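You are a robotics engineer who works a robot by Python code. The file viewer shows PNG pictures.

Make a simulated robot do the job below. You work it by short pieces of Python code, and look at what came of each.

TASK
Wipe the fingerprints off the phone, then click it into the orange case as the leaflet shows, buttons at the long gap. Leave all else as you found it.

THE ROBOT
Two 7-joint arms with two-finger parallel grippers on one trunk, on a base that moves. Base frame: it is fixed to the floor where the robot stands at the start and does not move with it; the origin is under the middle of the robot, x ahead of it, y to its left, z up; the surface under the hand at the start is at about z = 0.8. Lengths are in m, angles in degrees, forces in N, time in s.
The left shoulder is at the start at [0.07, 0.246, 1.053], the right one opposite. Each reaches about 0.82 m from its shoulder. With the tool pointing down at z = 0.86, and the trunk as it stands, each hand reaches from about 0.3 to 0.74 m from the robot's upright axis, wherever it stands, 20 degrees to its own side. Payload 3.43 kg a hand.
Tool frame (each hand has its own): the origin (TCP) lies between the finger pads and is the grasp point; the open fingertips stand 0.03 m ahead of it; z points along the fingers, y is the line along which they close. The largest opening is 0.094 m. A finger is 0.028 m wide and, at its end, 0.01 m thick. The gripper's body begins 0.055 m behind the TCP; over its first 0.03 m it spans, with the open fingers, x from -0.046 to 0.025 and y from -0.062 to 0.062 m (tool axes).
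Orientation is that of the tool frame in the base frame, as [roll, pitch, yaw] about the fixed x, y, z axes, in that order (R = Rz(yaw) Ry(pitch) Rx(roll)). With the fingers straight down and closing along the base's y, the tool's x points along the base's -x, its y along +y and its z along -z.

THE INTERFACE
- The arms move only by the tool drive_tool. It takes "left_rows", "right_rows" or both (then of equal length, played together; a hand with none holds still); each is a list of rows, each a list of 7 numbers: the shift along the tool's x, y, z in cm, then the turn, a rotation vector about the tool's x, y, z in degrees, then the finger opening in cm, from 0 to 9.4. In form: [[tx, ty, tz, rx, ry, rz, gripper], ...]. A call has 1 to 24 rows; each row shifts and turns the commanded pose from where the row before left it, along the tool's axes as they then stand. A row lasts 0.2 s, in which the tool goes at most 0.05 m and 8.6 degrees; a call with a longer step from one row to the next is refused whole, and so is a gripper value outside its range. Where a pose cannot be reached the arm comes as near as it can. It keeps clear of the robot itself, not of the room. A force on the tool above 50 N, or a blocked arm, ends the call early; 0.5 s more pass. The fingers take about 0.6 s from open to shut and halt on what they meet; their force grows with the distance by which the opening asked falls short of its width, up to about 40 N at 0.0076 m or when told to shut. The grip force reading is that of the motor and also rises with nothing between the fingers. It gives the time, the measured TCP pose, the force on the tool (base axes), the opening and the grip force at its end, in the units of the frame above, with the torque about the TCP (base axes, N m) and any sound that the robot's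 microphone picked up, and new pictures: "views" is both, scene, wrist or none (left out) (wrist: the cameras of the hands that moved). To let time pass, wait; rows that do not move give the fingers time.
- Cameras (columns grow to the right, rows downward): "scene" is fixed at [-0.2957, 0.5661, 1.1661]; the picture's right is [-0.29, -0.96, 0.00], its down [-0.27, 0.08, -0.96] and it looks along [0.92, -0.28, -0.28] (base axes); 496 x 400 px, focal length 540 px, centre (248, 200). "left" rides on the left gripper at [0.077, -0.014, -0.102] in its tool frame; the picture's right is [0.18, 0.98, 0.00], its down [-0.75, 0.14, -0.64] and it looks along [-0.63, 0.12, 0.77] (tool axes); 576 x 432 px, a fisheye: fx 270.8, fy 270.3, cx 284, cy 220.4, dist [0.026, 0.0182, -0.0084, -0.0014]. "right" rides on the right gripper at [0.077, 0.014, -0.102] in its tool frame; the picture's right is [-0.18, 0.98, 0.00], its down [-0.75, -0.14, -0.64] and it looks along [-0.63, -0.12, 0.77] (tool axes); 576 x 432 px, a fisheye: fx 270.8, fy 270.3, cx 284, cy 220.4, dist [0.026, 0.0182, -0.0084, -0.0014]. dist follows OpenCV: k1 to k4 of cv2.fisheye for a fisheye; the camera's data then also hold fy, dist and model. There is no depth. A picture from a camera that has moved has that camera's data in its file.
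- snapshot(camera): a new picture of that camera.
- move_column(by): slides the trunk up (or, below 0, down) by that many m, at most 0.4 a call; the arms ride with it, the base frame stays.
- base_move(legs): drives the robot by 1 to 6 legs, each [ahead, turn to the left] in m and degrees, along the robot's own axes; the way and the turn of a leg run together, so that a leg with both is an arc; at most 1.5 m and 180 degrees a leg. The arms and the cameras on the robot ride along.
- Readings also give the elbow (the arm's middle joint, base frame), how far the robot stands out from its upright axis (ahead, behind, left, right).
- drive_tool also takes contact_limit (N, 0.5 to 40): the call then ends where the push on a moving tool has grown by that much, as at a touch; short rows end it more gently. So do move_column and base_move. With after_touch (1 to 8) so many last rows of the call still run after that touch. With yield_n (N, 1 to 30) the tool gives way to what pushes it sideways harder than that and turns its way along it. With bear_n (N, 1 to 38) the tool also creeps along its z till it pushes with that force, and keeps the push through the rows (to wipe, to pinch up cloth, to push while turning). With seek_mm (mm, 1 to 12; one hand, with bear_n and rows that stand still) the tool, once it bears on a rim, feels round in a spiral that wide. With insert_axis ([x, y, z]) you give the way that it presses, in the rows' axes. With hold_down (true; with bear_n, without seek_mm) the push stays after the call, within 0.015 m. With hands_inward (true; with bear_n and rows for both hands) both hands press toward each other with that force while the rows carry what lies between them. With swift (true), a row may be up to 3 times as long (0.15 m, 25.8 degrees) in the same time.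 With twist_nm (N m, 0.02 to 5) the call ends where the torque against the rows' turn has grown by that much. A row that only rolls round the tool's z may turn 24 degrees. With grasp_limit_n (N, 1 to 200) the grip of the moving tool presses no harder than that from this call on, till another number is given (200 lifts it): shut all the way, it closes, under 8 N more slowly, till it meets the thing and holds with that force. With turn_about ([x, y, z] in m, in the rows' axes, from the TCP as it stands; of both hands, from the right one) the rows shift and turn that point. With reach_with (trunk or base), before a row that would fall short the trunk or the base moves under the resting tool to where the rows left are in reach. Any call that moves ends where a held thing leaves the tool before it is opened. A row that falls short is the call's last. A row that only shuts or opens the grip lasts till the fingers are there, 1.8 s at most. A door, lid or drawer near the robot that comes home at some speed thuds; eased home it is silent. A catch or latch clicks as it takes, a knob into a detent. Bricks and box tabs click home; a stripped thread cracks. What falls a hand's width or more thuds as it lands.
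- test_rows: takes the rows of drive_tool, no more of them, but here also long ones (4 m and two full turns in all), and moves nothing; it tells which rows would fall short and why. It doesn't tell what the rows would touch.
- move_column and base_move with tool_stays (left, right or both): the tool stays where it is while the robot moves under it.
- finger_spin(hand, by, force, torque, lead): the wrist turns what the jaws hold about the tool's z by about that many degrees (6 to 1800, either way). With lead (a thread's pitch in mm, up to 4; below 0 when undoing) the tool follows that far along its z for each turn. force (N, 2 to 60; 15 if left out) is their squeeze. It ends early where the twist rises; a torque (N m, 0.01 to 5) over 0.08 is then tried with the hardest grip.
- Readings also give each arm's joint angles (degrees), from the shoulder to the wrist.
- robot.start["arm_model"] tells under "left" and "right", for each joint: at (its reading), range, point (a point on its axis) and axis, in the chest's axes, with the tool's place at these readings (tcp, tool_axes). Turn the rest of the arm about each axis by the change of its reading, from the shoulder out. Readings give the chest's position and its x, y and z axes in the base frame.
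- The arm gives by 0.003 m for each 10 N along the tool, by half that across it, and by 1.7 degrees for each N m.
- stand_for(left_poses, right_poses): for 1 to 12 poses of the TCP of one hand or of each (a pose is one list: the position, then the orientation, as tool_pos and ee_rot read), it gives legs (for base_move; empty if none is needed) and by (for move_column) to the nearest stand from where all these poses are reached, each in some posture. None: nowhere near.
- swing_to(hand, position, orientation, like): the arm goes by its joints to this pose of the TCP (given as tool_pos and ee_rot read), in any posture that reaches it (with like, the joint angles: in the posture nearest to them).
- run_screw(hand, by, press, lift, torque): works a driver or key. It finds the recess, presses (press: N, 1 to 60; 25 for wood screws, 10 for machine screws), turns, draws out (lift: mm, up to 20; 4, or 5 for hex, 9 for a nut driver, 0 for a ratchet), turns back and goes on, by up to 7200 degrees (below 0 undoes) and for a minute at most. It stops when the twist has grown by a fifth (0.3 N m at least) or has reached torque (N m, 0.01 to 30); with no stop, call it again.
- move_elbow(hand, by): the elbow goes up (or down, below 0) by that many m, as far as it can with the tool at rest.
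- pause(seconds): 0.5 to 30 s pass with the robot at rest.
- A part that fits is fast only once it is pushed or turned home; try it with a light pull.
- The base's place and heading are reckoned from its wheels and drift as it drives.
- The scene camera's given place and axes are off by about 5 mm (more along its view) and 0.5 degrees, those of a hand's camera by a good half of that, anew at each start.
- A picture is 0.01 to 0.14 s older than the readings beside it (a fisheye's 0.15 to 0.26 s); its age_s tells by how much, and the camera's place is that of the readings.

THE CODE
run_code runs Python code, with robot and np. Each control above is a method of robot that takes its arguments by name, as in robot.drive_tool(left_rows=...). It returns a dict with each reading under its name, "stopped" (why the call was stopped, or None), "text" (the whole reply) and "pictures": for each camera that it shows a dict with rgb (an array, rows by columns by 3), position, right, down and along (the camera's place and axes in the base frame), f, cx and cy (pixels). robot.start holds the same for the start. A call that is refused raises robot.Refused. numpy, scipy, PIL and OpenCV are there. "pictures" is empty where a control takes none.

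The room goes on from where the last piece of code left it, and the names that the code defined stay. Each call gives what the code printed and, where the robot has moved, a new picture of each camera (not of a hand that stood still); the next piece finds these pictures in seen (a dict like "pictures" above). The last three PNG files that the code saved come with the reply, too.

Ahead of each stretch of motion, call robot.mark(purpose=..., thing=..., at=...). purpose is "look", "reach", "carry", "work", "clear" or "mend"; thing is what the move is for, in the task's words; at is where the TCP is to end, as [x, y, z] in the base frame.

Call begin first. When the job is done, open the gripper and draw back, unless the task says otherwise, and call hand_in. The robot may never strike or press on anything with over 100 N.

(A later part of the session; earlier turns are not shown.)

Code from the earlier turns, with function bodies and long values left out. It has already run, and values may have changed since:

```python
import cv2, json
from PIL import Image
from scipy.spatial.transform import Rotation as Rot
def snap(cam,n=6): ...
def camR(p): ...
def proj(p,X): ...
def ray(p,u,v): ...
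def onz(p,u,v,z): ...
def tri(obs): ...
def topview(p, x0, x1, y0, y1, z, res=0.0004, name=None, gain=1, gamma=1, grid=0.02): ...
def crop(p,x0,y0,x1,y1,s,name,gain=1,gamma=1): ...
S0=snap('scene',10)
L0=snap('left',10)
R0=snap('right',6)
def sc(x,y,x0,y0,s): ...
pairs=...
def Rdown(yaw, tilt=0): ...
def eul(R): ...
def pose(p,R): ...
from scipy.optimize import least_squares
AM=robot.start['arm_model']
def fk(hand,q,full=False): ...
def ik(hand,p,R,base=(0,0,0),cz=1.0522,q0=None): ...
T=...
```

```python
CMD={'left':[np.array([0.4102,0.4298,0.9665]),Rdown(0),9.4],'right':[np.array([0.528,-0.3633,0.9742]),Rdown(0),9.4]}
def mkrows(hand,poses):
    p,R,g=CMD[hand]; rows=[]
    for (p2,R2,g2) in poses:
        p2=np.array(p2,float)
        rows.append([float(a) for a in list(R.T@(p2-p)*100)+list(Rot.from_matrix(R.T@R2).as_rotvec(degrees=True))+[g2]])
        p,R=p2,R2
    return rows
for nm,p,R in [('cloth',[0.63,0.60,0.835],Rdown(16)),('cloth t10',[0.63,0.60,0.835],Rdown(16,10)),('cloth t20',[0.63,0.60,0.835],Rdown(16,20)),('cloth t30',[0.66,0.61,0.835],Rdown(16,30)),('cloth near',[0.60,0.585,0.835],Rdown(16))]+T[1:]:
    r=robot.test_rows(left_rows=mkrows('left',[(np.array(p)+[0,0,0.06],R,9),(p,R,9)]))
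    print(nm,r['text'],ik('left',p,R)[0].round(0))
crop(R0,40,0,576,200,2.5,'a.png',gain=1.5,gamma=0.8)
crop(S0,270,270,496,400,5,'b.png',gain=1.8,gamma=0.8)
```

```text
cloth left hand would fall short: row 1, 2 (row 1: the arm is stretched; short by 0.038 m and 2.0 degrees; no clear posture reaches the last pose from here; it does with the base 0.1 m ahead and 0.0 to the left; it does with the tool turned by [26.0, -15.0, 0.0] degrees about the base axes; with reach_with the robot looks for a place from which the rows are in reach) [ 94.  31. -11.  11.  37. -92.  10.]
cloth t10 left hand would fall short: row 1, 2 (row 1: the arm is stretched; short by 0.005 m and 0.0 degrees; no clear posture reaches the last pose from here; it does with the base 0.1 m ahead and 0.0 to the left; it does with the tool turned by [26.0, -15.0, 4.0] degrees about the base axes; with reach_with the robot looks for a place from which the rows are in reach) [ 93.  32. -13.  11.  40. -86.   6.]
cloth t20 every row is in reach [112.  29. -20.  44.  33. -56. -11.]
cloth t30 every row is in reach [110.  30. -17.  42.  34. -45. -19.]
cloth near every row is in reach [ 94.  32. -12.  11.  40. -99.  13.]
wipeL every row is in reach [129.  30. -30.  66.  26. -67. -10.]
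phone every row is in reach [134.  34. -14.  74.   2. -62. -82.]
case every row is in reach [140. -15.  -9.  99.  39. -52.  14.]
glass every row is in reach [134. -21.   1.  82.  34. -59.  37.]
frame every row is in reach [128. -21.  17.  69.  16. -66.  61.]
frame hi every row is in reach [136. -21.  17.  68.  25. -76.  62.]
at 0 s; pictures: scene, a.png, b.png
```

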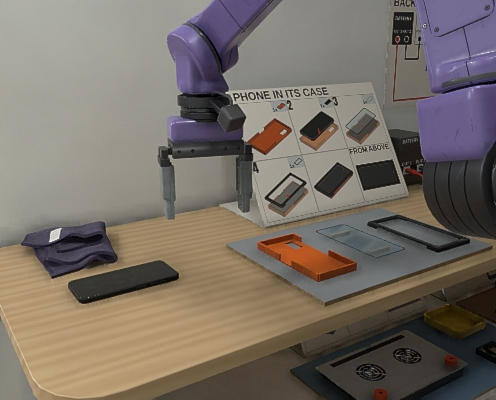

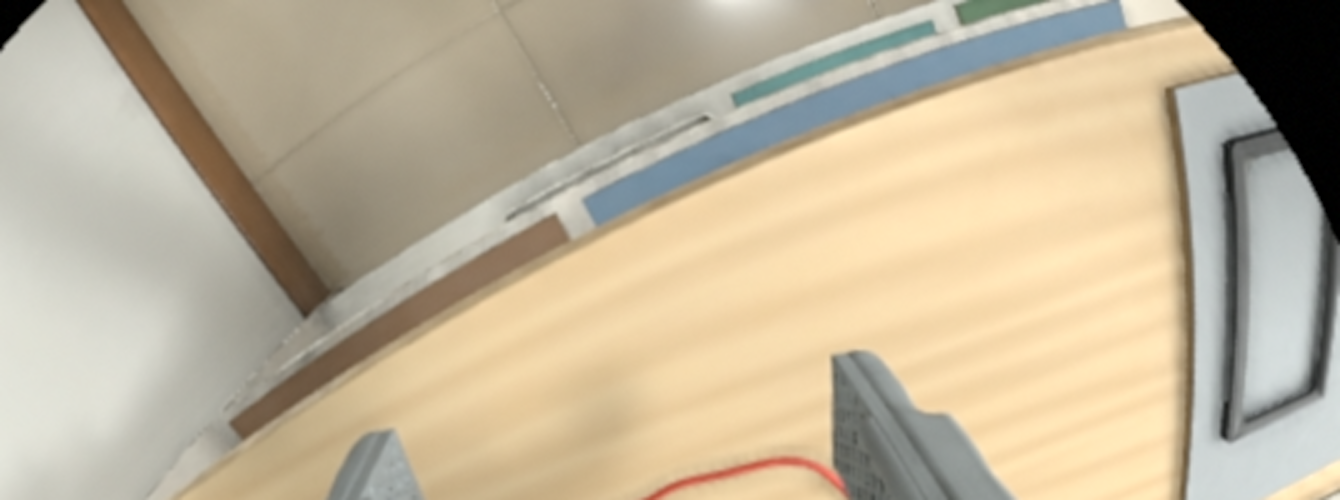

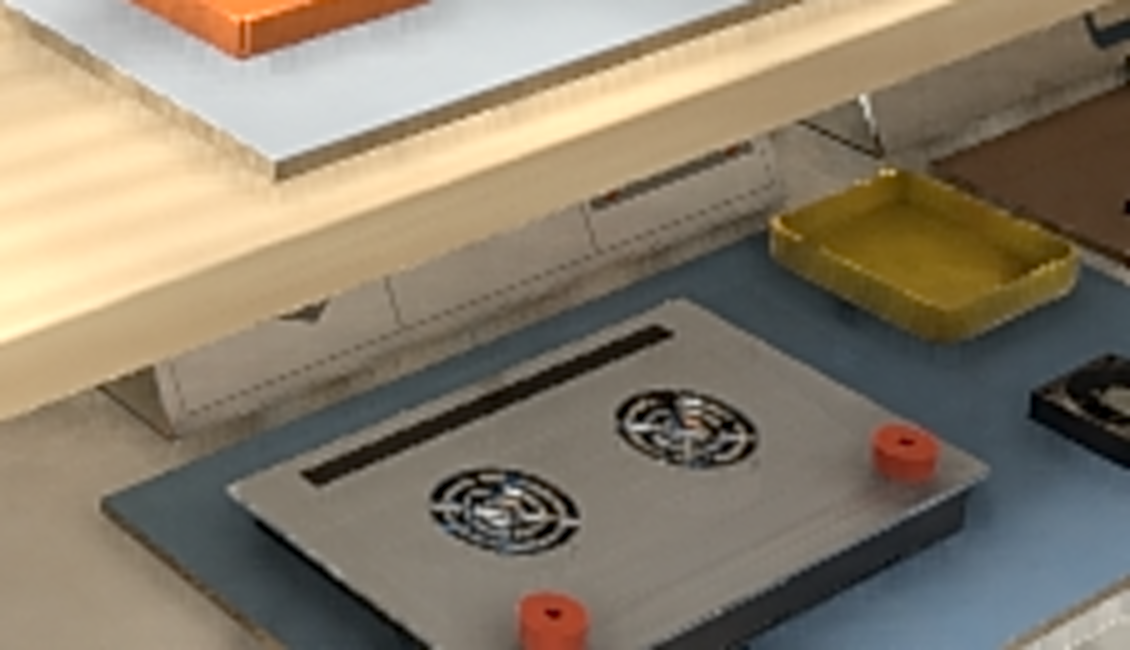

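```python
from scipy.spatial.transform import Slerp, RotationSpline
from scipy.interpolate import CubicSpline, PchipInterpolator
LOG=[]; VIEWS={'L0':L0}
def meas(r,hand='left'):
    return np.array(r[hand+'_tool_pos']),Rot.from_euler('xyz',r[hand+'_ee_rot'],degrees=True).as_matrix()
def show(r,hand='left'):
    p,R=meas(r,hand)
    print('t',r['time_s'],'stopped',r['stopped'],'pos',p,'d(mm)',((p-CMD[hand][0])*1000).round(1),'rot',r[hand+'_ee_rot'],'drot',Rot.from_matrix(R@CMD[hand][1].T).as_rotvec(degrees=True).round(2))
    print('  F',r[hand+'_force'],'T',r[hand+'_ft_torque'],'w',r[hand+'_width'],'gf',r[hand+'_grip_force'],'q',r[hand+'_joint angles'],'chest',r['chest position'])
    known=('time_s','left_','right_','trunk','robot x','stands','chest')
    for l in r['text'].split('\n'):
        if not l.startswith(known) or 'mean' in l: print('  >>',l)
def path(way,hand='left',v=0.035,w=7.0,nmin=2,n=None):
    # way: list of (p,R,g); smooth path with eased ends
    p0,R0_,g0=CMD[hand]
    Ps=[p0];Rs=[R0_];Gs=[g0]
    for p,R,g in way:
        Ps.append(np.array(p,float) if p is not None else Ps[-1]); Rs.append(R if R is not None else Rs[-1]); Gs.append(g if g is not None else Gs[-1])
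    d=[max(np.linalg.norm(Ps[i+1]-Ps[i])/v,np.degrees(Rot.from_matrix(Rs[i].T@Rs[i+1]).magnitude())/w,0.05) for i in range(len(Ps)-1)]
    s=np.r_[0,np.cumsum(d)]
    fp=PchipInterpolator(s,np.array(Ps)); fr=Slerp(s,Rot.from_matrix(np.array(Rs)))
    N=n or max(nmin,int(np.ceil(s[-1]+1.2)))
    while True:
        wt=np.ones(N)
        if N>=3: wt[0]=wt[-1]=0.45
        if N>=6: wt[1]=wt[-2]=0.85
        ss=np.minimum(np.cumsum(wt)/wt.sum()*s[-1],s[-1])
        poses=[(fp(a),fr(a).as_matrix(),float(np.interp(a,s,Gs))) for a in ss]
        rows=np.array(mkrows(hand,poses))
        if np.linalg.norm(rows[:,:3],axis=1).max()<4.9 and np.linalg.norm(rows[:,3:6],axis=1).max()<8.5: return poses
        N+=1
def run(poses,hand='left',quiet=False,**kw):
    assert len(poses)<=24,len(poses)
    r=robot.drive_tool(**{hand+'_rows':mkrows(hand,poses)},**kw)
    CMD[hand]=[np.array(poses[-1][0],float),poses[-1][1],poses[-1][2]]
    LOG.append((r,[CMD[hand][0].copy(),CMD[hand][1].copy()]))
    if not quiet: show(r,hand)
    return r
def go(way,hand='left',v=0.035,w=7.0,n=None,**kw): return run(path(way,hand,v,w,n=n),hand,**kw)
def sync(r,hand='left'):
    p,R=meas(r,hand); CMD[hand][0]=p
def view(name,n=8):
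    q=snap('left',n); q['tool']=meas(LOG[-1][0]); q['cmd']=LOG[-1][1]; q['q']=LOG[-1][0]['left_joint angles']; VIEWS[name]=q; return q
L0['tool']=meas(robot.start); L0['cmd']=[CMD['left'][0].copy(),CMD['left'][1].copy()]; L0['q']=robot.start['left_joint angles']
def mark(purpose,thing,at): robot.mark(purpose=purpose,thing=thing,at=[float(a) for a in at])
tgt=[0.585,0.59,0.93]
mark('reach','cloth',tgt)
r=go([(tgt,Rdown(16,20),8.5)])
L1=view('L1'); S1=snap('scene')
crop(L1,130,20,490,320,3.5,'a.png',gain=1.5,gamma=0.85)
topview(L1,0.40,0.80,0.40,0.75,0.808,0.0004,'b.png',gain=1.6,gamma=0.85)
```

```text
t 2.3 stopped None pos [0.5845 0.5894 0.9291] d(mm) [-0.5 -0.6 -0.9] rot [-180.0, 19.6, -164.1] drot [-0.11  0.38 -0.1 ]
  F [0.9, 0.4, -0.3] T [-0.01, 0.01, 0.0] w 0.0852 gf 0.0 q [135.6, 25.1, -26.7, 64.5, 27.0, -56.0, -11.5] chest [0.0003, 0.0005, 1.0522]
  >> left joints allow a turn about the tool's z of: [200.0, -200.0]
at 2 s; pictures: scene, left, a.png, b.png
```

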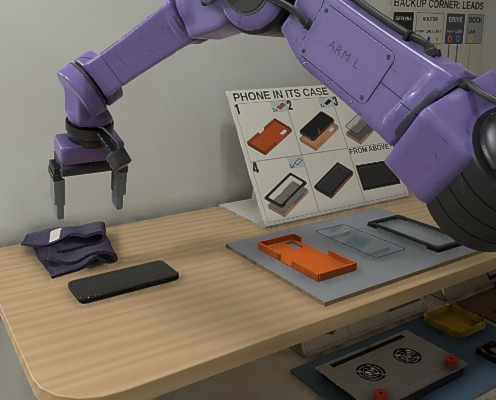

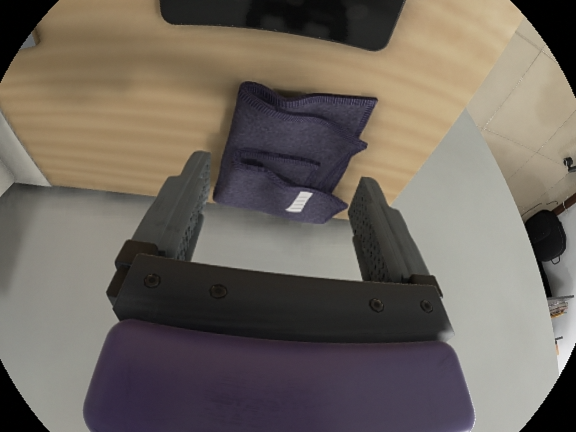

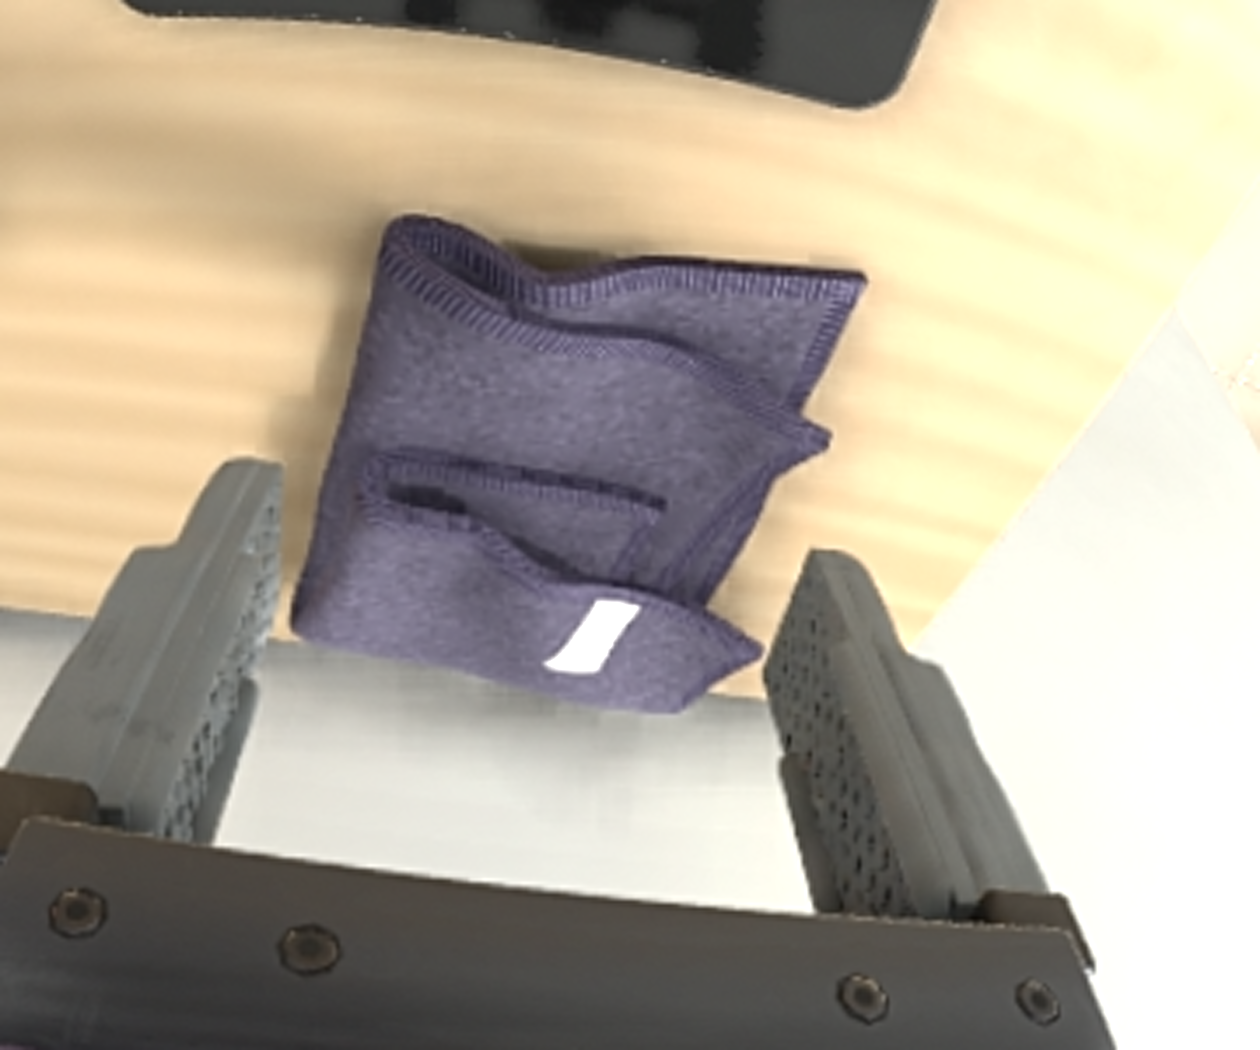

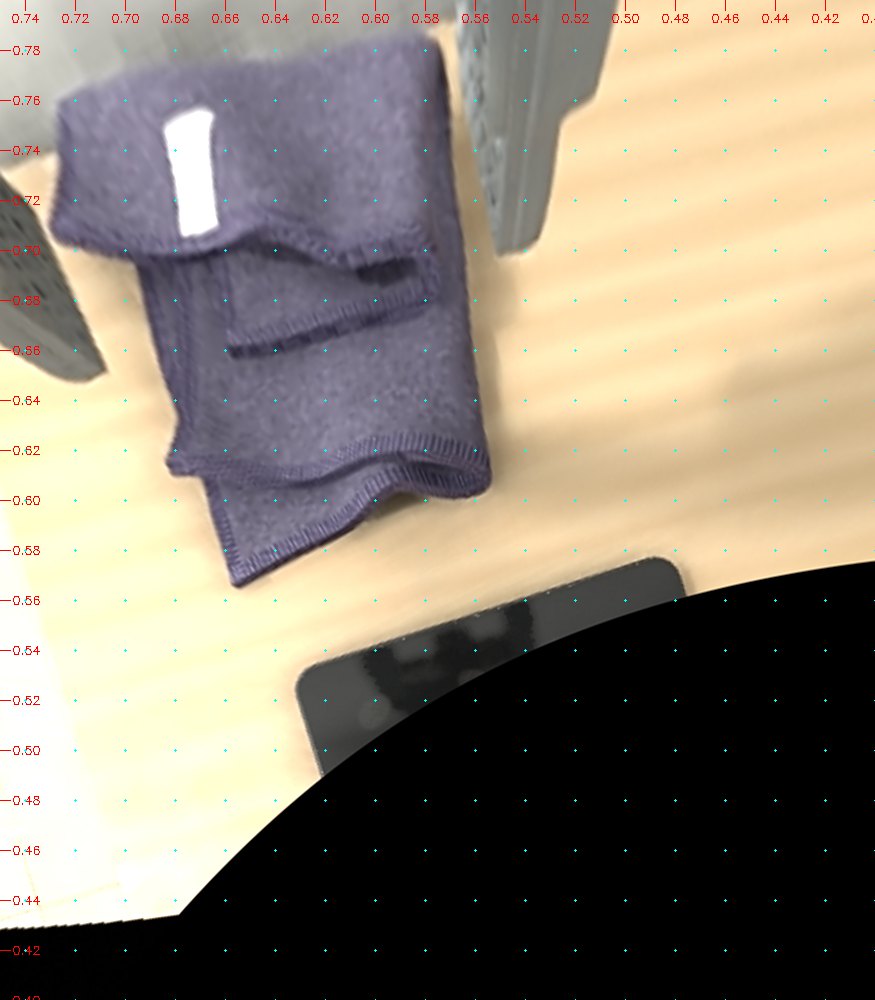

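```python
def adj(p,x):
    q=dict(p); Rm=Rot.from_rotvec(np.radians(x[3:6])).as_matrix()
    q['position']=p['position']+x[:3]/1000
    for k in('right','down','along'): q[k]=Rm@p[k]
    return q
def adjL(p,x):
    C=camR(p); return adj(p,np.r_[C.T@x[:3],C.T@x[3:6]])
obs={}
for k,(a,b) in pairs.items(): obs[k]=[('S',*sc(*a,220,195,5)),('L0',*sc(*b,0,30,5))]
obs['cam']=[('S',*sc(1050,172,60,250,10)),('L0',*sc(185,412,280,165,8))]
obs['fp1']=[('S',*sc(868,192,60,250,10)),('L0',*sc(375,447,280,165,8))]
obs['fp2']=[('S',*sc(312,375,60,250,10)),('L0',*sc(977,302,280,165,8))]
cl={'c_nl':((420,675),(866,276)),'c_tip2':((345,500),(830,437)),'c_tip3':((470,412),(664,503)),'c_tip4':((108,338),(763,650)),'lab1':((388,323),(640,604)),'lab2':((493,292),(597,600)),'lab3':((523,180),(545,664)),'lab4':((403,208),(600,672))}
for k,(a,b) in cl.items(): obs[k]=[('S',*sc(*a,10,210,10)),('L1',*sc(*b,130,20,3.5))]
obs['matFL'].append(('L1',36,45))
names=list(obs)
def cams(x): return {'S':adj(S0,x[:6]),'L0':adjL(L0,x[6:12]),'L1':adjL(L1,x[6:12])}
X0=np.array([tri([(cams(np.zeros(12))[c],u,v) for c,u,v in obs[k]])[0] for k in names])
def res(x):
    C=cams(x); X=x[12:].reshape(-1,3); o=[x[:3]/5,x[3:6]/0.5,x[6:9]/3,x[9:12]/0.3]
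    for k,P_ in zip(names,X):
        for c,u,v in obs[k]: o.append((proj(C[c],P_)-[u,v])/0.8)
    i=[names.index(k) for k in('matNL','matFL','matFR')]; o.append((X[i,2]-0.805)/0.002)
    i=[names.index(k) for k in('cam','fp1','fp2')]; o.append((X[i,2]-0.809)/0.002)
    return np.concatenate(o)
s=least_squares(res,np.r_[np.zeros(12),X0.ravel()],loss='soft_l1',x_scale='jac')
print(s.x[:12].round(2),s.cost); XS=s.x[:6].copy(); XL=s.x[6:12].copy()
for k,P_ in zip(names,s.x[12:].reshape(-1,3)): print(k,P_.round(4),[np.round(proj(cams(s.x)[c],P_)-[u,v],1) for c,u,v in obs[k]])
crop(S1,220,75,420,235,6,'a.png')
crop(S1,30,140,150,240,8,'b.png')
```

```text
[-0.85  9.1  -0.6   0.51 -0.33  0.55  0.34 -1.63 -3.75 -0.44 -0.01  0.51] 9.726197543488745
matNL [0.3498 0.277  0.8049] [array([-0.2,  0.1]), array([-0.1, -0. ])]
matFL [0.6222 0.3565 0.8051] [array([ 0.1, -0.3]), array([-0.5,  0.9]), array([ 0.5, -0.5])]
matFR [ 0.7374 -0.0272  0.8054] [array([0.2, 0.1]), array([0.2, 0. ])]
caseNL [0.4118 0.2613 0.8201] [array([-0.9,  0.4]), array([-0.6, -0. ])]
caseNR [0.438  0.1821 0.819 ] [array([ 0.4, -0.3]), array([ 0.4, -0. ])]
caseFR [0.6028 0.2284 0.8171] [array([-0.1,  0. ]), array([-0.1,  0. ])]
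cam [0.5367 0.4802 0.8087] [array([0.9, 0.2]), array([0.5, 0.3])]
fp1 [0.538  0.5112 0.809 ] [array([0.1, 0. ]), array([0.1, 0. ])]
fp2 [0.4911 0.5997 0.8097] [array([0. , 0.2]), array([-0. ,  0.1])]
c_nl [0.5658 0.6608 0.8024] [array([0.1, 0.1]), array([0., 0.])]
c_tip2 [0.6013 0.6737 0.8213] [array([-0.6, -0.4]), array([-0.2, -0.3])]
c_tip3 [0.6526 0.6553 0.8139] [array([0.5, 0.3]), array([0.2, 0.3])]
c_tip4 [0.6909 0.7186 0.8215] [array([0.2, 0.2]), array([0.1, 0.1])]
lab1 [0.694  0.6716 0.8179] [array([0.2, 0.2]), array([0.1, 0.1])]
lab2 [0.6911 0.6539 0.8241] [array([-0.6, -0.4]), array([-0.2, -0.3])]
lab3 [0.7139 0.6479 0.8373] [array([-0.4, -0.3]), array([-0.1, -0.3])]
lab4 [0.7158 0.6689 0.8328] [array([-0., -0.]), array([-0., -0.])]
at 2 s; pictures: a.png, b.png
```

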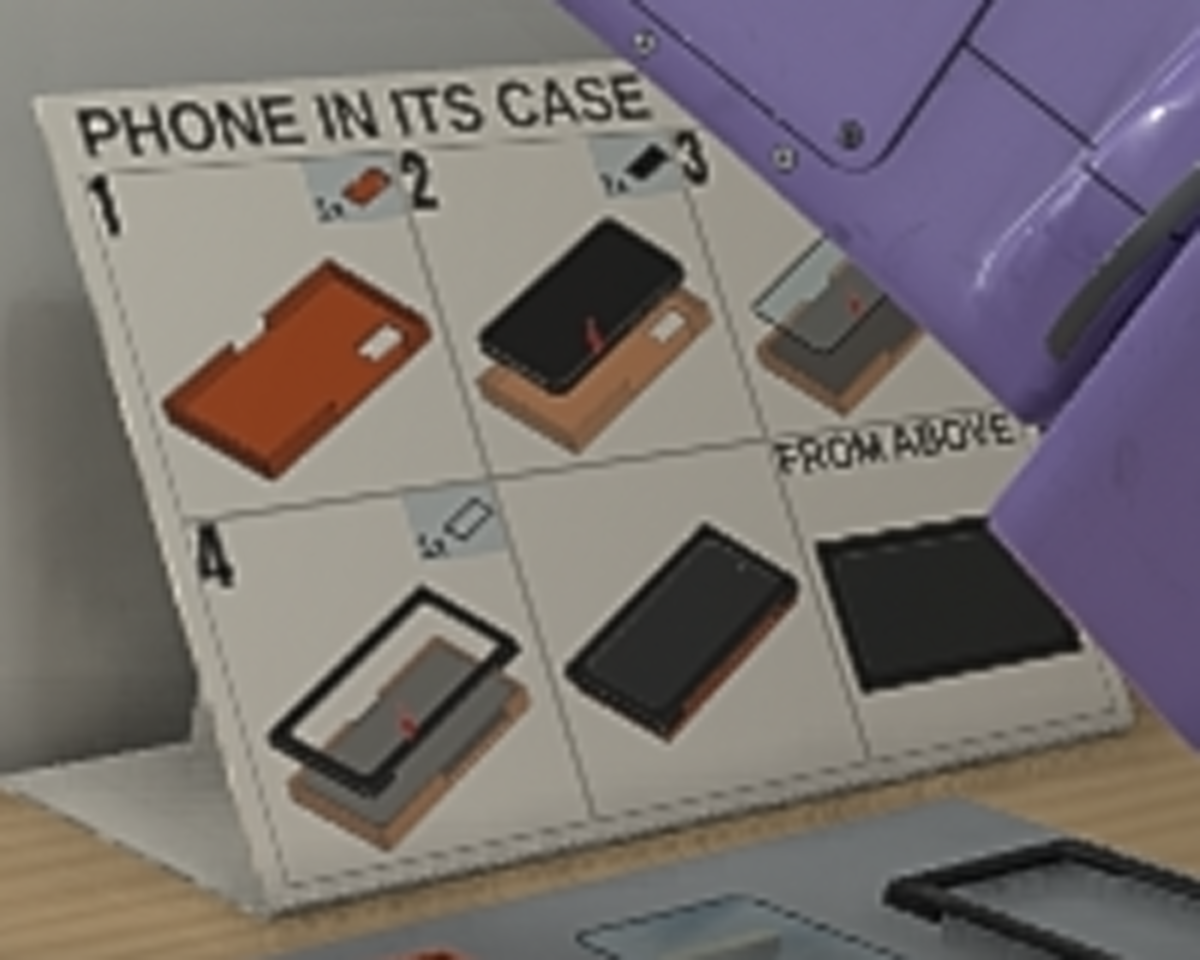

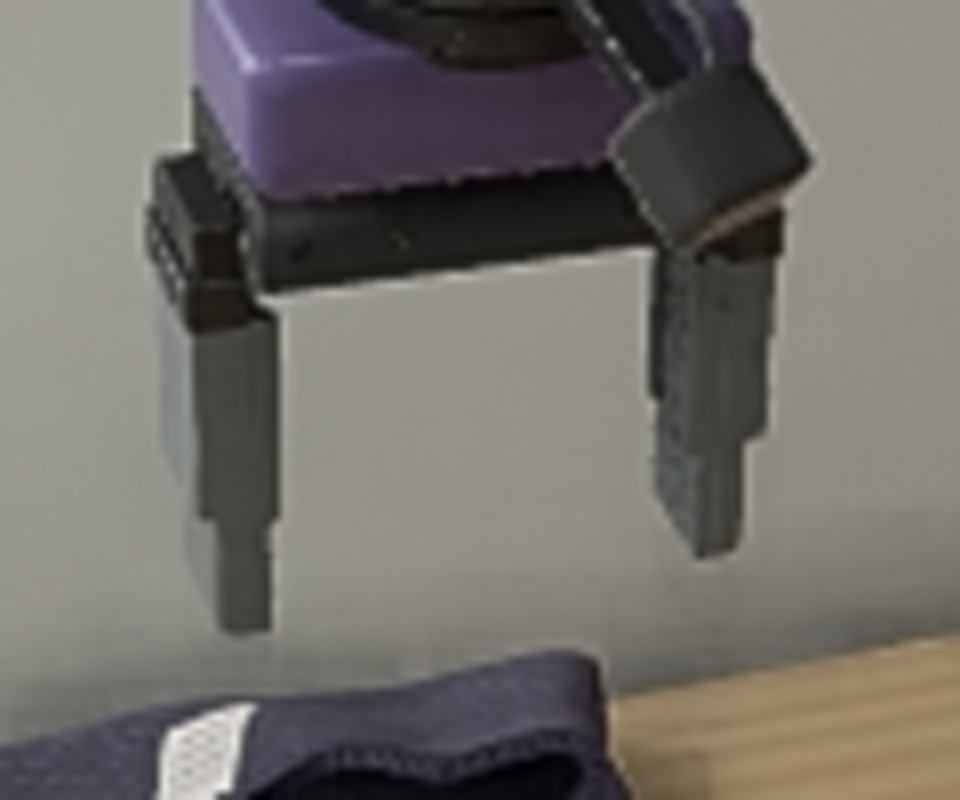

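```python
Rc=Rdown(16,20); pc=np.array([0.645,0.617,0.838])
print(ik('left',pc,Rc))
mark('reach','cloth',pc)
r=go([(pc-Rc[:,2]*0.055,Rc,5.5),(pc-Rc[:,2]*0.012,Rc,5.2)],v=0.025)
r=run([tuple(CMD['left'])]*8,bear_n=5); sync(r)
L2=view('L2',4); S2=snap('scene',3)
crop(L2,130,20,490,320,3,'a.png',gain=1.5,gamma=0.85)
crop(S2,0,190,200,320,5,'b.png',gain=1.5,gamma=0.85)
```

```text
(array([100.39126369,  31.91591048, -15.87743006,  22.97491985,
        37.19669648, -67.66080592,  -5.18806101]), np.float64(0.0008433720588582708))
t 4.2 stopped None pos [0.6395 0.6149 0.8485] d(mm) [-1.6 -1.  -0.8] rot [-179.8, 20.1, -164.0] drot [-0.15 -0.15 -0.07]
  F [0.0, 0.1, 0.6] T [0.02, 0.0, -0.02] w 0.0508 gf 0.0 q [106.8, 31.8, -15.3, 31.1, 32.3, -64.1, -6.8] chest [0.0002, 0.0006, 1.0522]
  >> left joints allow a turn about the tool's z of: [170.0, -180.0]
t 6.0 stopped None pos [0.6434 0.6161 0.8399] d(mm) [ 2.3  0.2 -9.4] rot [-179.8, 20.2, -163.9] drot [-0.13 -0.24  0.03]
  F [-0.1, 0.4, 1.7] T [-0.02, 0.0, 0.0] w 0.0508 gf 0.1 q [102.7, 32.4, -13.7, 26.3, 33.3, -65.5, -5.9] chest [-0.0003, 0.0002, 1.0523]
  >> left_mean force: [-0.04, 0.04, 0.81]
  >> right_mean force: [0.15, -0.05, 0.03]
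  >> left joints allow a turn about the tool's z of: [170.0, -180.0]
at 6 s; pictures: scene, left, a.png, b.png
```

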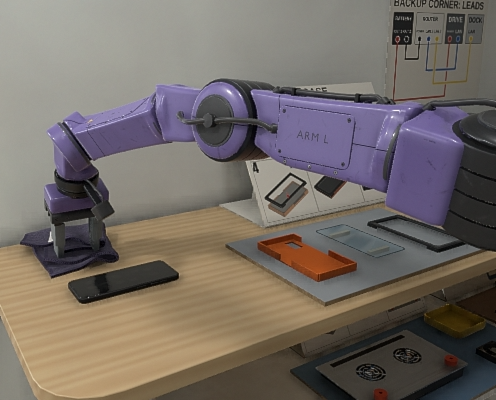

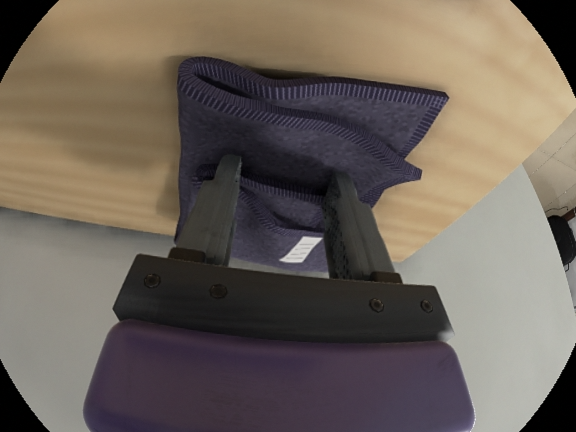

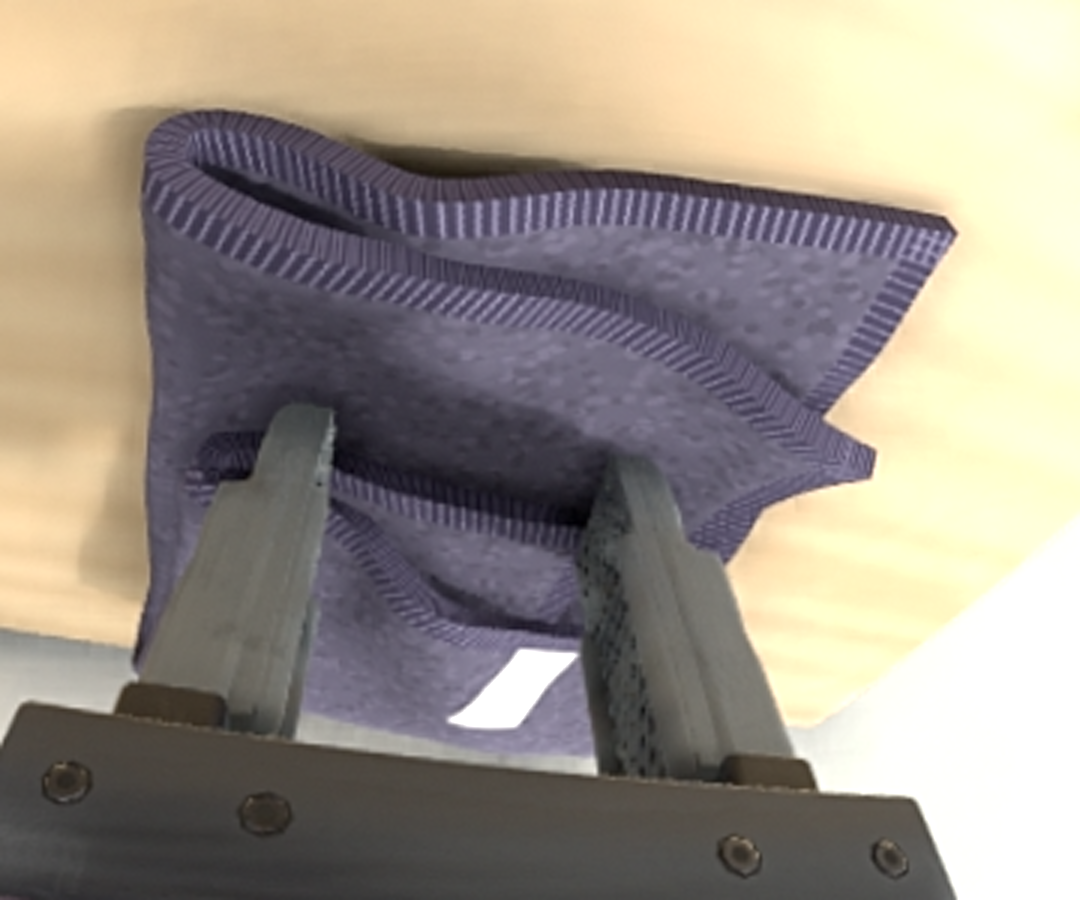

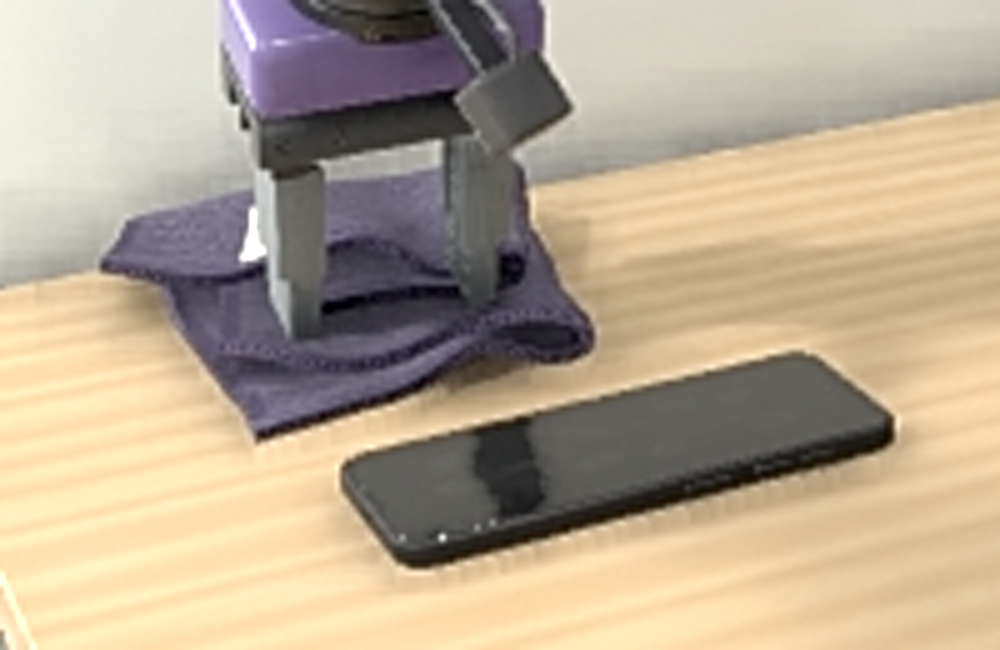

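```python
p,R,g=CMD['left']
mark('work','cloth',p)
r=run([(p,R,g)]*3+[(p,R,a) for a in (4.2,3.2,2.2,1.0,0,0,0)],bear_n=4); sync(r)
P_cloth=CMD['left'][0].copy()
L3=view('L3',4); S3=snap('scene',3)
crop(L3,130,20,490,320,3,'a.png',gain=1.5,gamma=0.85)
crop(S3,0,190,200,320,5,'b.png',gain=1.5,gamma=0.85)
```

```text
t 9.4 stopped None pos [0.6433 0.6161 0.8388] d(mm) [-0.1  0.  -1.1] rot [179.7, 20.3, -164.3] drot [ 0.35 -0.21 -0.2 ]
  F [-0.7, 0.0, 3.5] T [0.02, 0.06, -0.05] w 0.0102 gf 37.5 q [102.7, 32.1, -13.9, 26.5, 33.0, -65.1, -5.9] chest [-0.0003, 0.0001, 1.0522]
  >> left_mean force: [-0.14, -0.13, 3.78]
  >> right_mean force: [0.1, 0.02, -0.07]
  >> left joints allow a turn about the tool's z of: [170.0, -180.0]
at 9 s; pictures: scene, left, a.png, b.png
```

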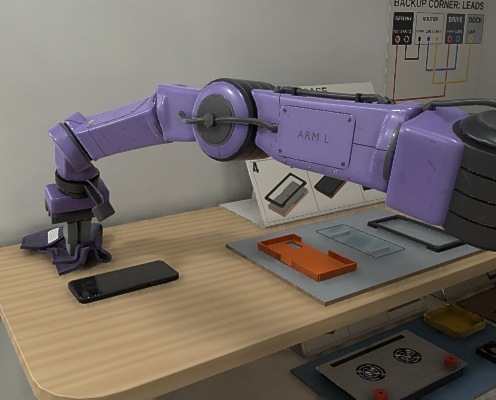

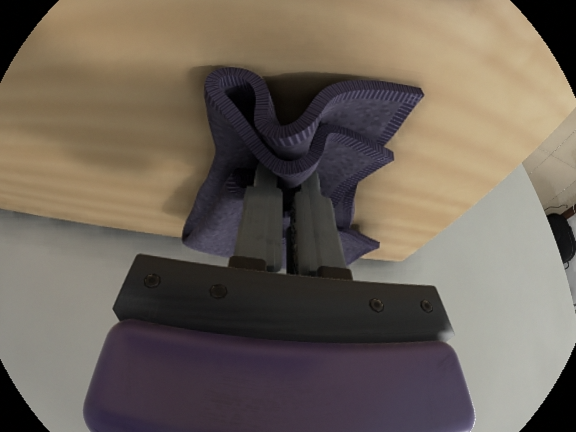

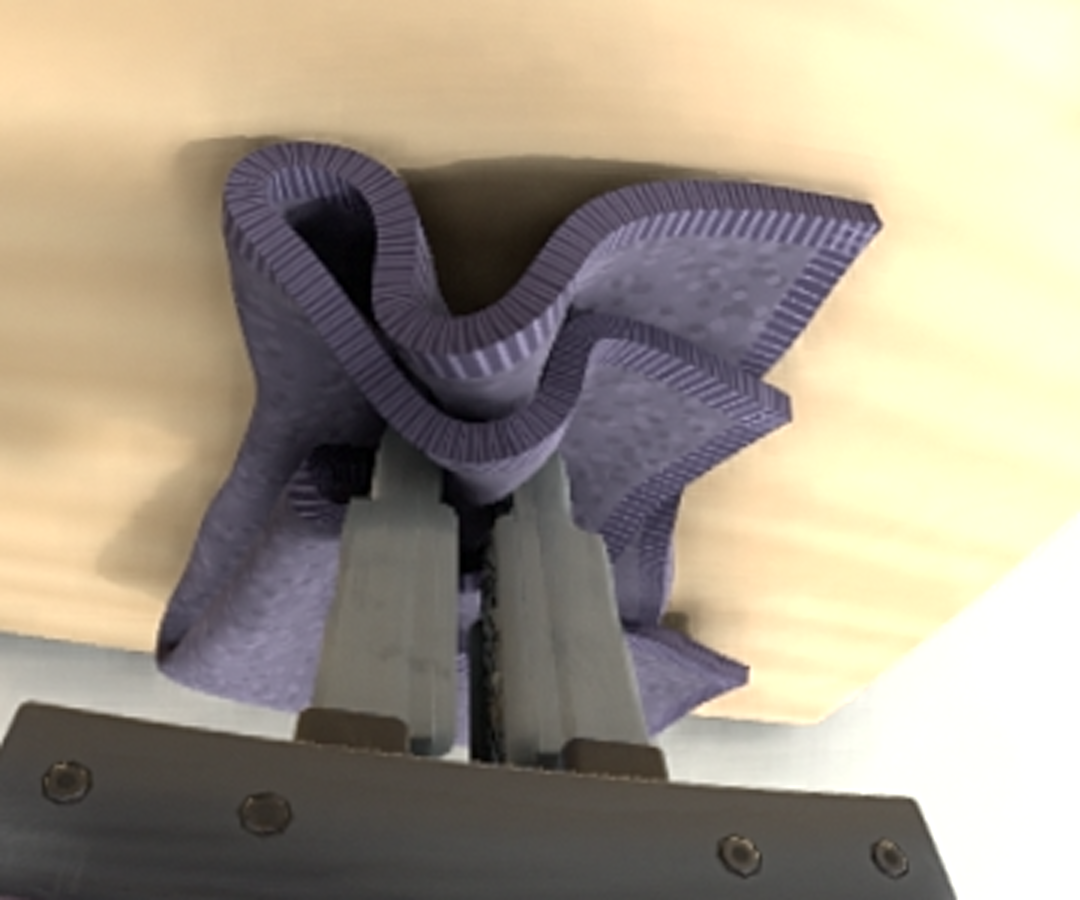

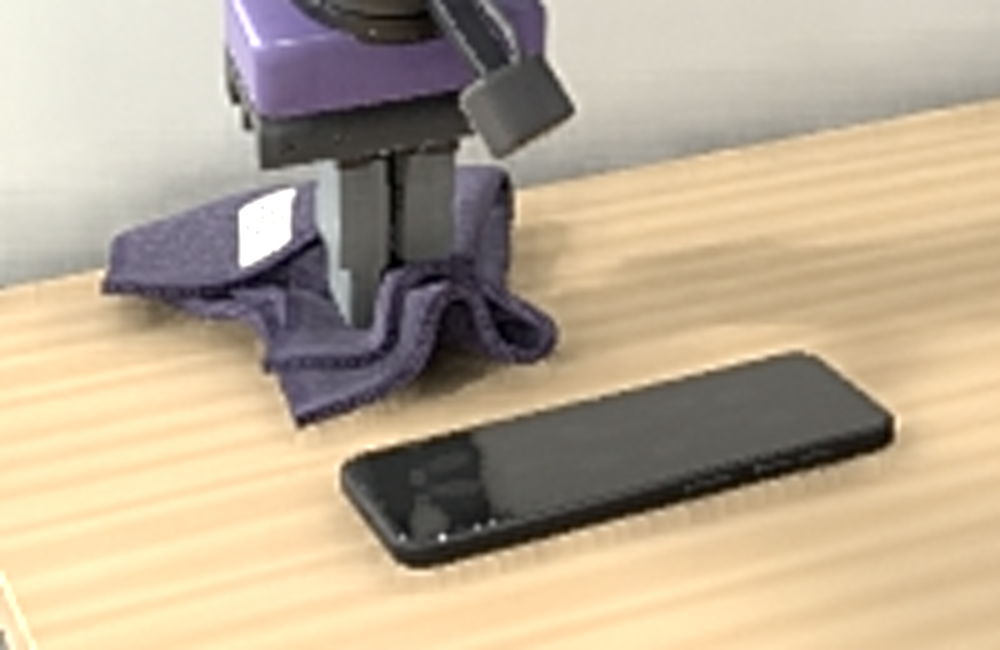

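```python
def rect(p,c,yaw,z,hx,hy,res=0.0002,name=None,gain=1,gamma=1,grid=0.01,lo=0):
    # up = heading yaw, left = +90
    a=np.array([np.cos(np.radians(yaw)),np.sin(np.radians(yaw)),0]); b=np.array([-a[1],a[0],0])
    U,V=np.meshgrid(np.arange(hx,-hx,-res),np.arange(hy,-hy,-res),indexing='ij')
    X=np.array([c[0],c[1],z])+U[...,None]*a+V[...,None]*b
    uv=proj(p,X).astype(np.float32)
    im=cv2.remap(p.get('avg',p['rgb']).astype(np.float32),uv[...,0],uv[...,1],cv2.INTER_CUBIC)
    im=np.ascontiguousarray((np.clip((im-lo)*gain/255,0,1)**gamma*255).astype(np.uint8))
    if grid:
        for u in np.arange(-int(hx/grid),int(hx/grid)+1)*grid:
            r=int(round((hx-u)/res)); cv2.putText(im,'%d'%round(u*1000),(2,r+4),0,0.4,(255,0,0),1)
            for v in np.arange(-int(hy/grid),int(hy/grid)+1)*grid:
                cc=int(round((hy-v)/res)); cv2.circle(im,(cc,r),1,(0,255,255) if abs(u)*abs(v)>1e-9 else (255,0,0),-1)
        for v in np.arange(-int(hy/grid),int(hy/grid)+1)*grid:
            cv2.putText(im,'%d'%round(v*1000),(int((hy-v)/res)-10,12),0,0.4,(255,0,0),1)
    if name: Image.fromarray(im).save(name)
    return im
PH=np.array([0.518,0.547]); YP=16.5
a=rect(adj(S0,XS),PH,YP,0.809,0.05,0.095,gain=6,lo=25)
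b=rect(adjL(L0,XL),PH,YP,0.809,0.05,0.095,gain=6,lo=15)
c=rect(adjL(L1,XL),PH,YP,0.809,0.05,0.095,gain=5,lo=5)
Image.fromarray(np.vstack([a,b,c])).save('a.png')
```

```text
at 9 s; pictures: a.png
```

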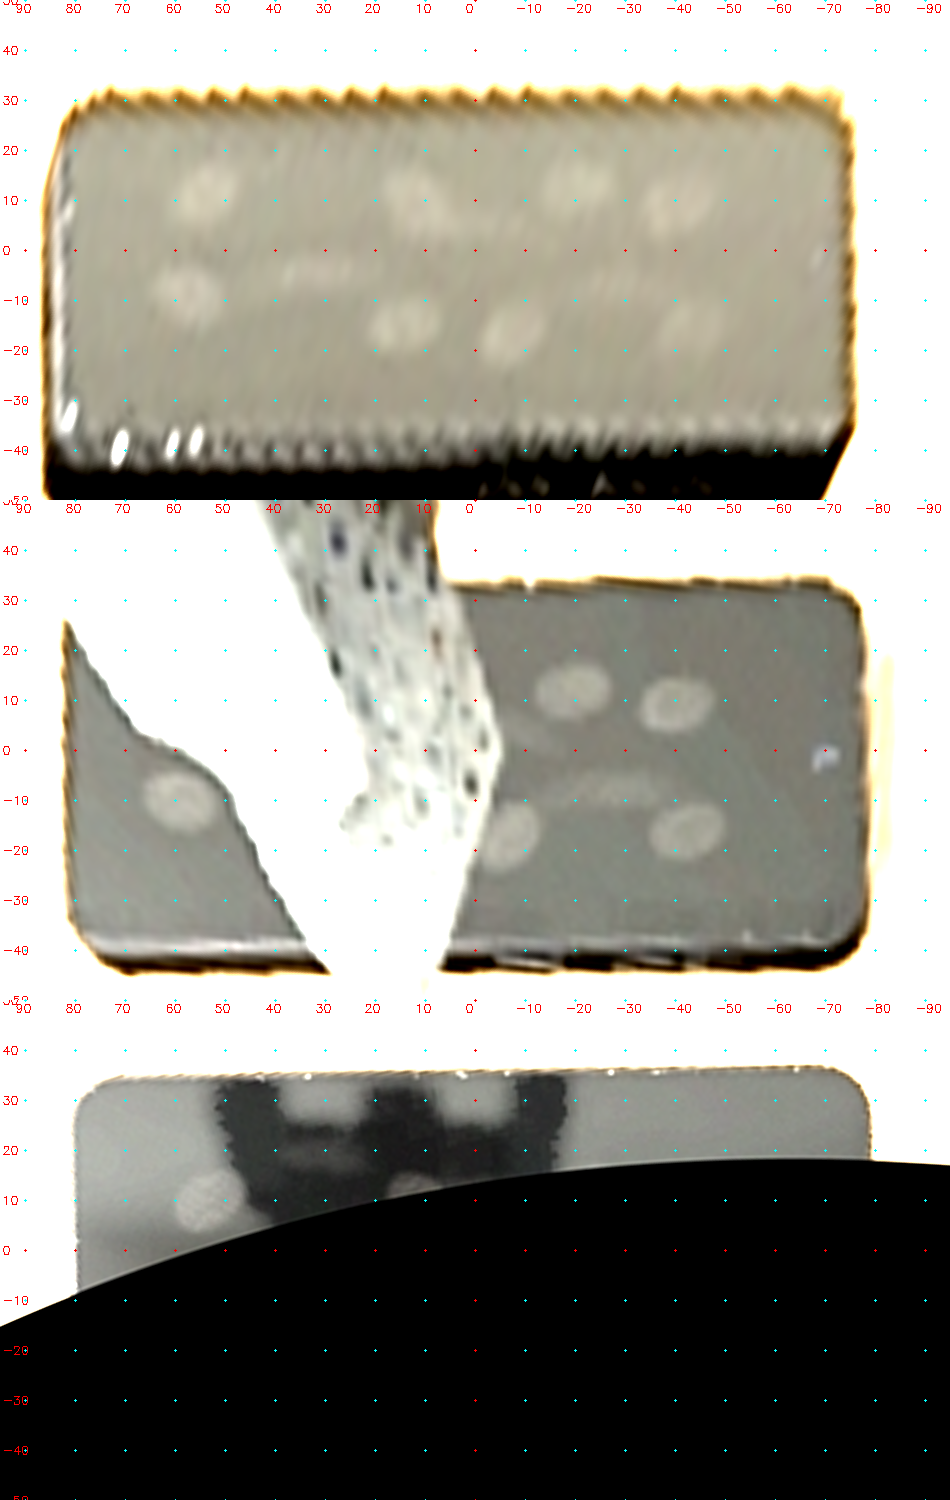

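```python
def ph(u,v,z,c=None,yaw=None):
    c=PH if c is None else c; yaw=YP if yaw is None else yaw
    a=np.radians(yaw); return np.array([c[0]+u*np.cos(a)-v*np.sin(a),c[1]+u*np.sin(a)+v*np.cos(a),z])
Rw=Rdown(YP,0)
p,R,g=CMD['left']; tgt=ph(0.008,0.055,0.858)
mark('carry','cloth',tgt)
r=go([(p+[-0.015,-0.004,0.035],Rdown(16,19),0),(ph(0.06,0.05,0.892),Rdown(16,9),0),(ph(0.012,0.055,0.882),Rw,0),(tgt,Rw,0)],v=0.02)
L4=view('L4',4); S4=snap('scene',3)
crop(L4,130,20,490,320,3,'a.png',gain=1.5,gamma=0.85)
crop(S4,0,190,200,320,5,'b.png',gain=1.5,gamma=0.85)
```

```text
t 12.1 stopped None pos [0.5111 0.6016 0.8542] d(mm) [ 1.1 -0.4 -3.8] rot [179.9, 0.1, -163.8] drot [ 0.12 -0.07 -0.3 ]
  F [-0.7, 1.1, 1.4] T [0.09, -0.05, -0.01] w 0.0106 gf 36.5 q [128.3, 30.0, -26.2, 62.0, 24.1, -71.1, -5.2] chest [-0.0, 0.0006, 1.0523]
  >> left joints allow a turn about the tool's z of: [200.0, -190.0]
at 12 s; pictures: scene, left, a.png, b.png
```

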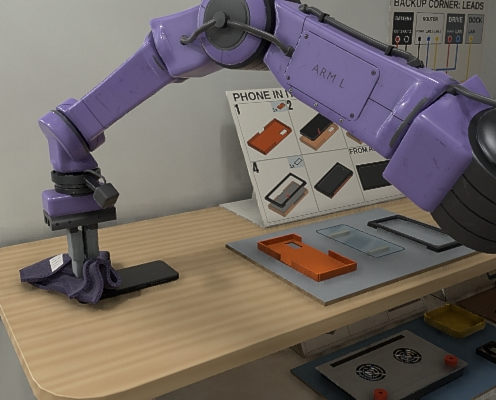

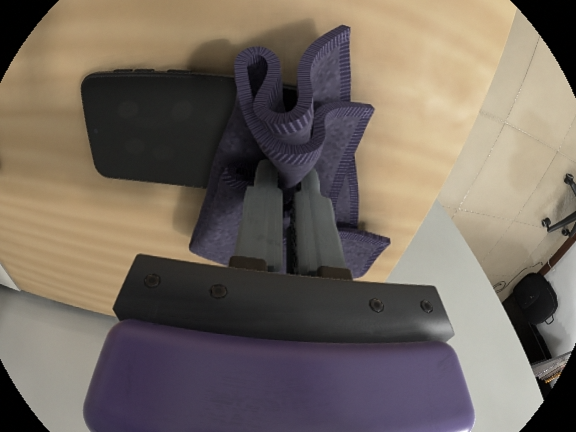

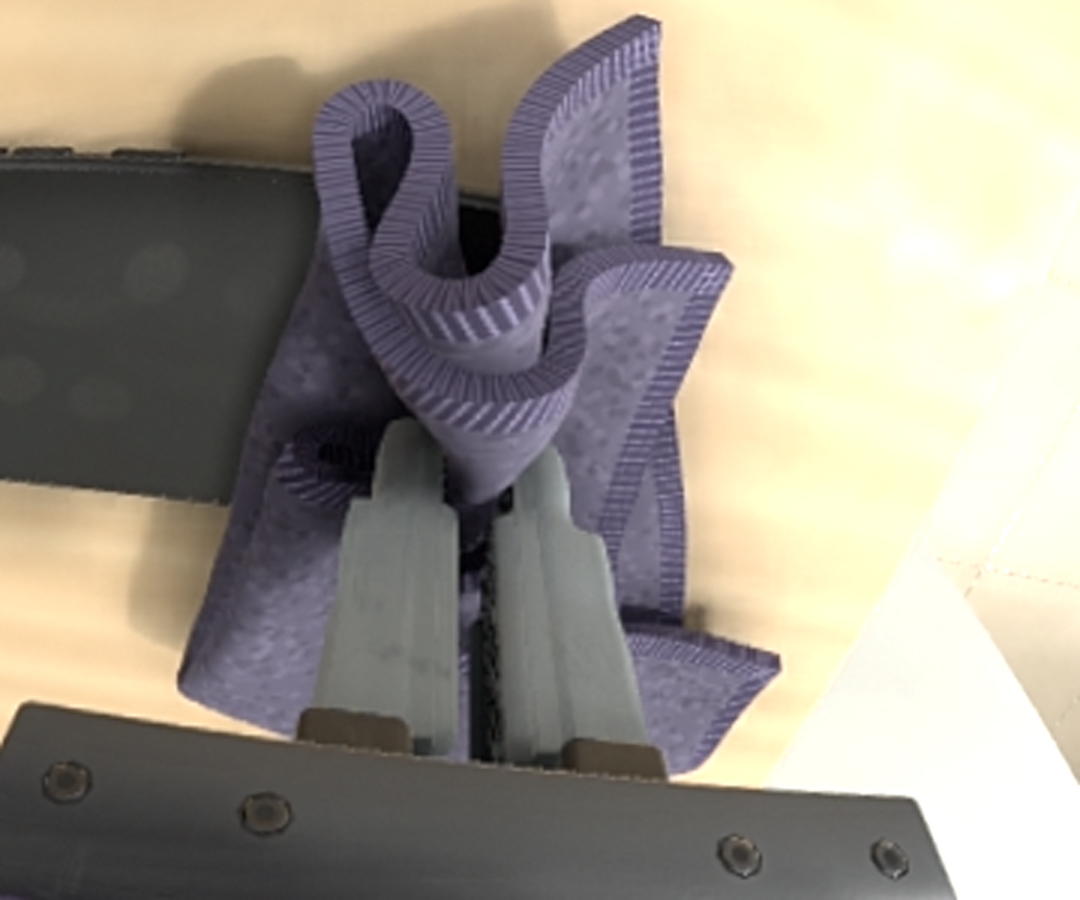

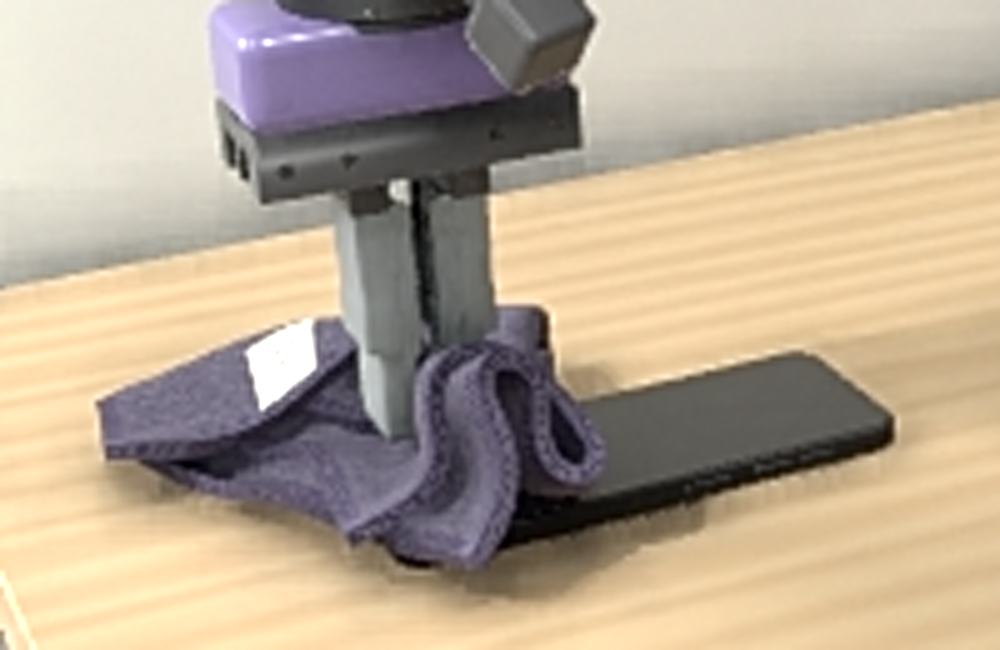

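```python
sync(r); z=CMD['left'][0][2]
mark('work','phone',ph(0.002,0.01,z))
ps=[(ph(0.006,0.058,z),Rw,0),(ph(0.004,0.061,z),Rw,0),(ph(0.002,0.063,z),Rw,0),(ph(0.002,0.063,z),Rw,0),(ph(0.002,0.06,z),Rw,0)]+[(ph(0.002,v,z),Rw,0) for v in np.linspace(0.054,0.01,6)]
r=run(ps,bear_n=3)
def phview(name):
    Lq=view(name,10); Sq=snap('scene',6)
    a=rect(adj(Sq,XS),PH,YP,0.809,0.055,0.11,gain=4,lo=15)
    b=rect(adjL(Lq,XL),PH,YP,0.809,0.055,0.11,gain=5,lo=10)
    Image.fromarray(np.vstack([a,b])).save('a.png'); return Lq,Sq
L5,S5=phview('L5')
```

```text
t 14.8 stopped None pos [0.5173 0.557  0.8534] d(mm) [ 0.2 -0.2 -0.8] rot [179.8, 0.2, -163.6] drot [ 0.25 -0.14 -0.1 ]
  F [-0.3, 1.8, 2.5] T [0.09, -0.02, -0.03] w 0.0105 gf 36.8 q [131.3, 24.6, -25.8, 70.7, 23.2, -66.0, -3.4] chest [-0.0001, 0.0002, 1.0522]
  >> left joints allow a turn about the tool's z of: [210.0, -190.0]
at 15 s; pictures: scene, left, a.png
```

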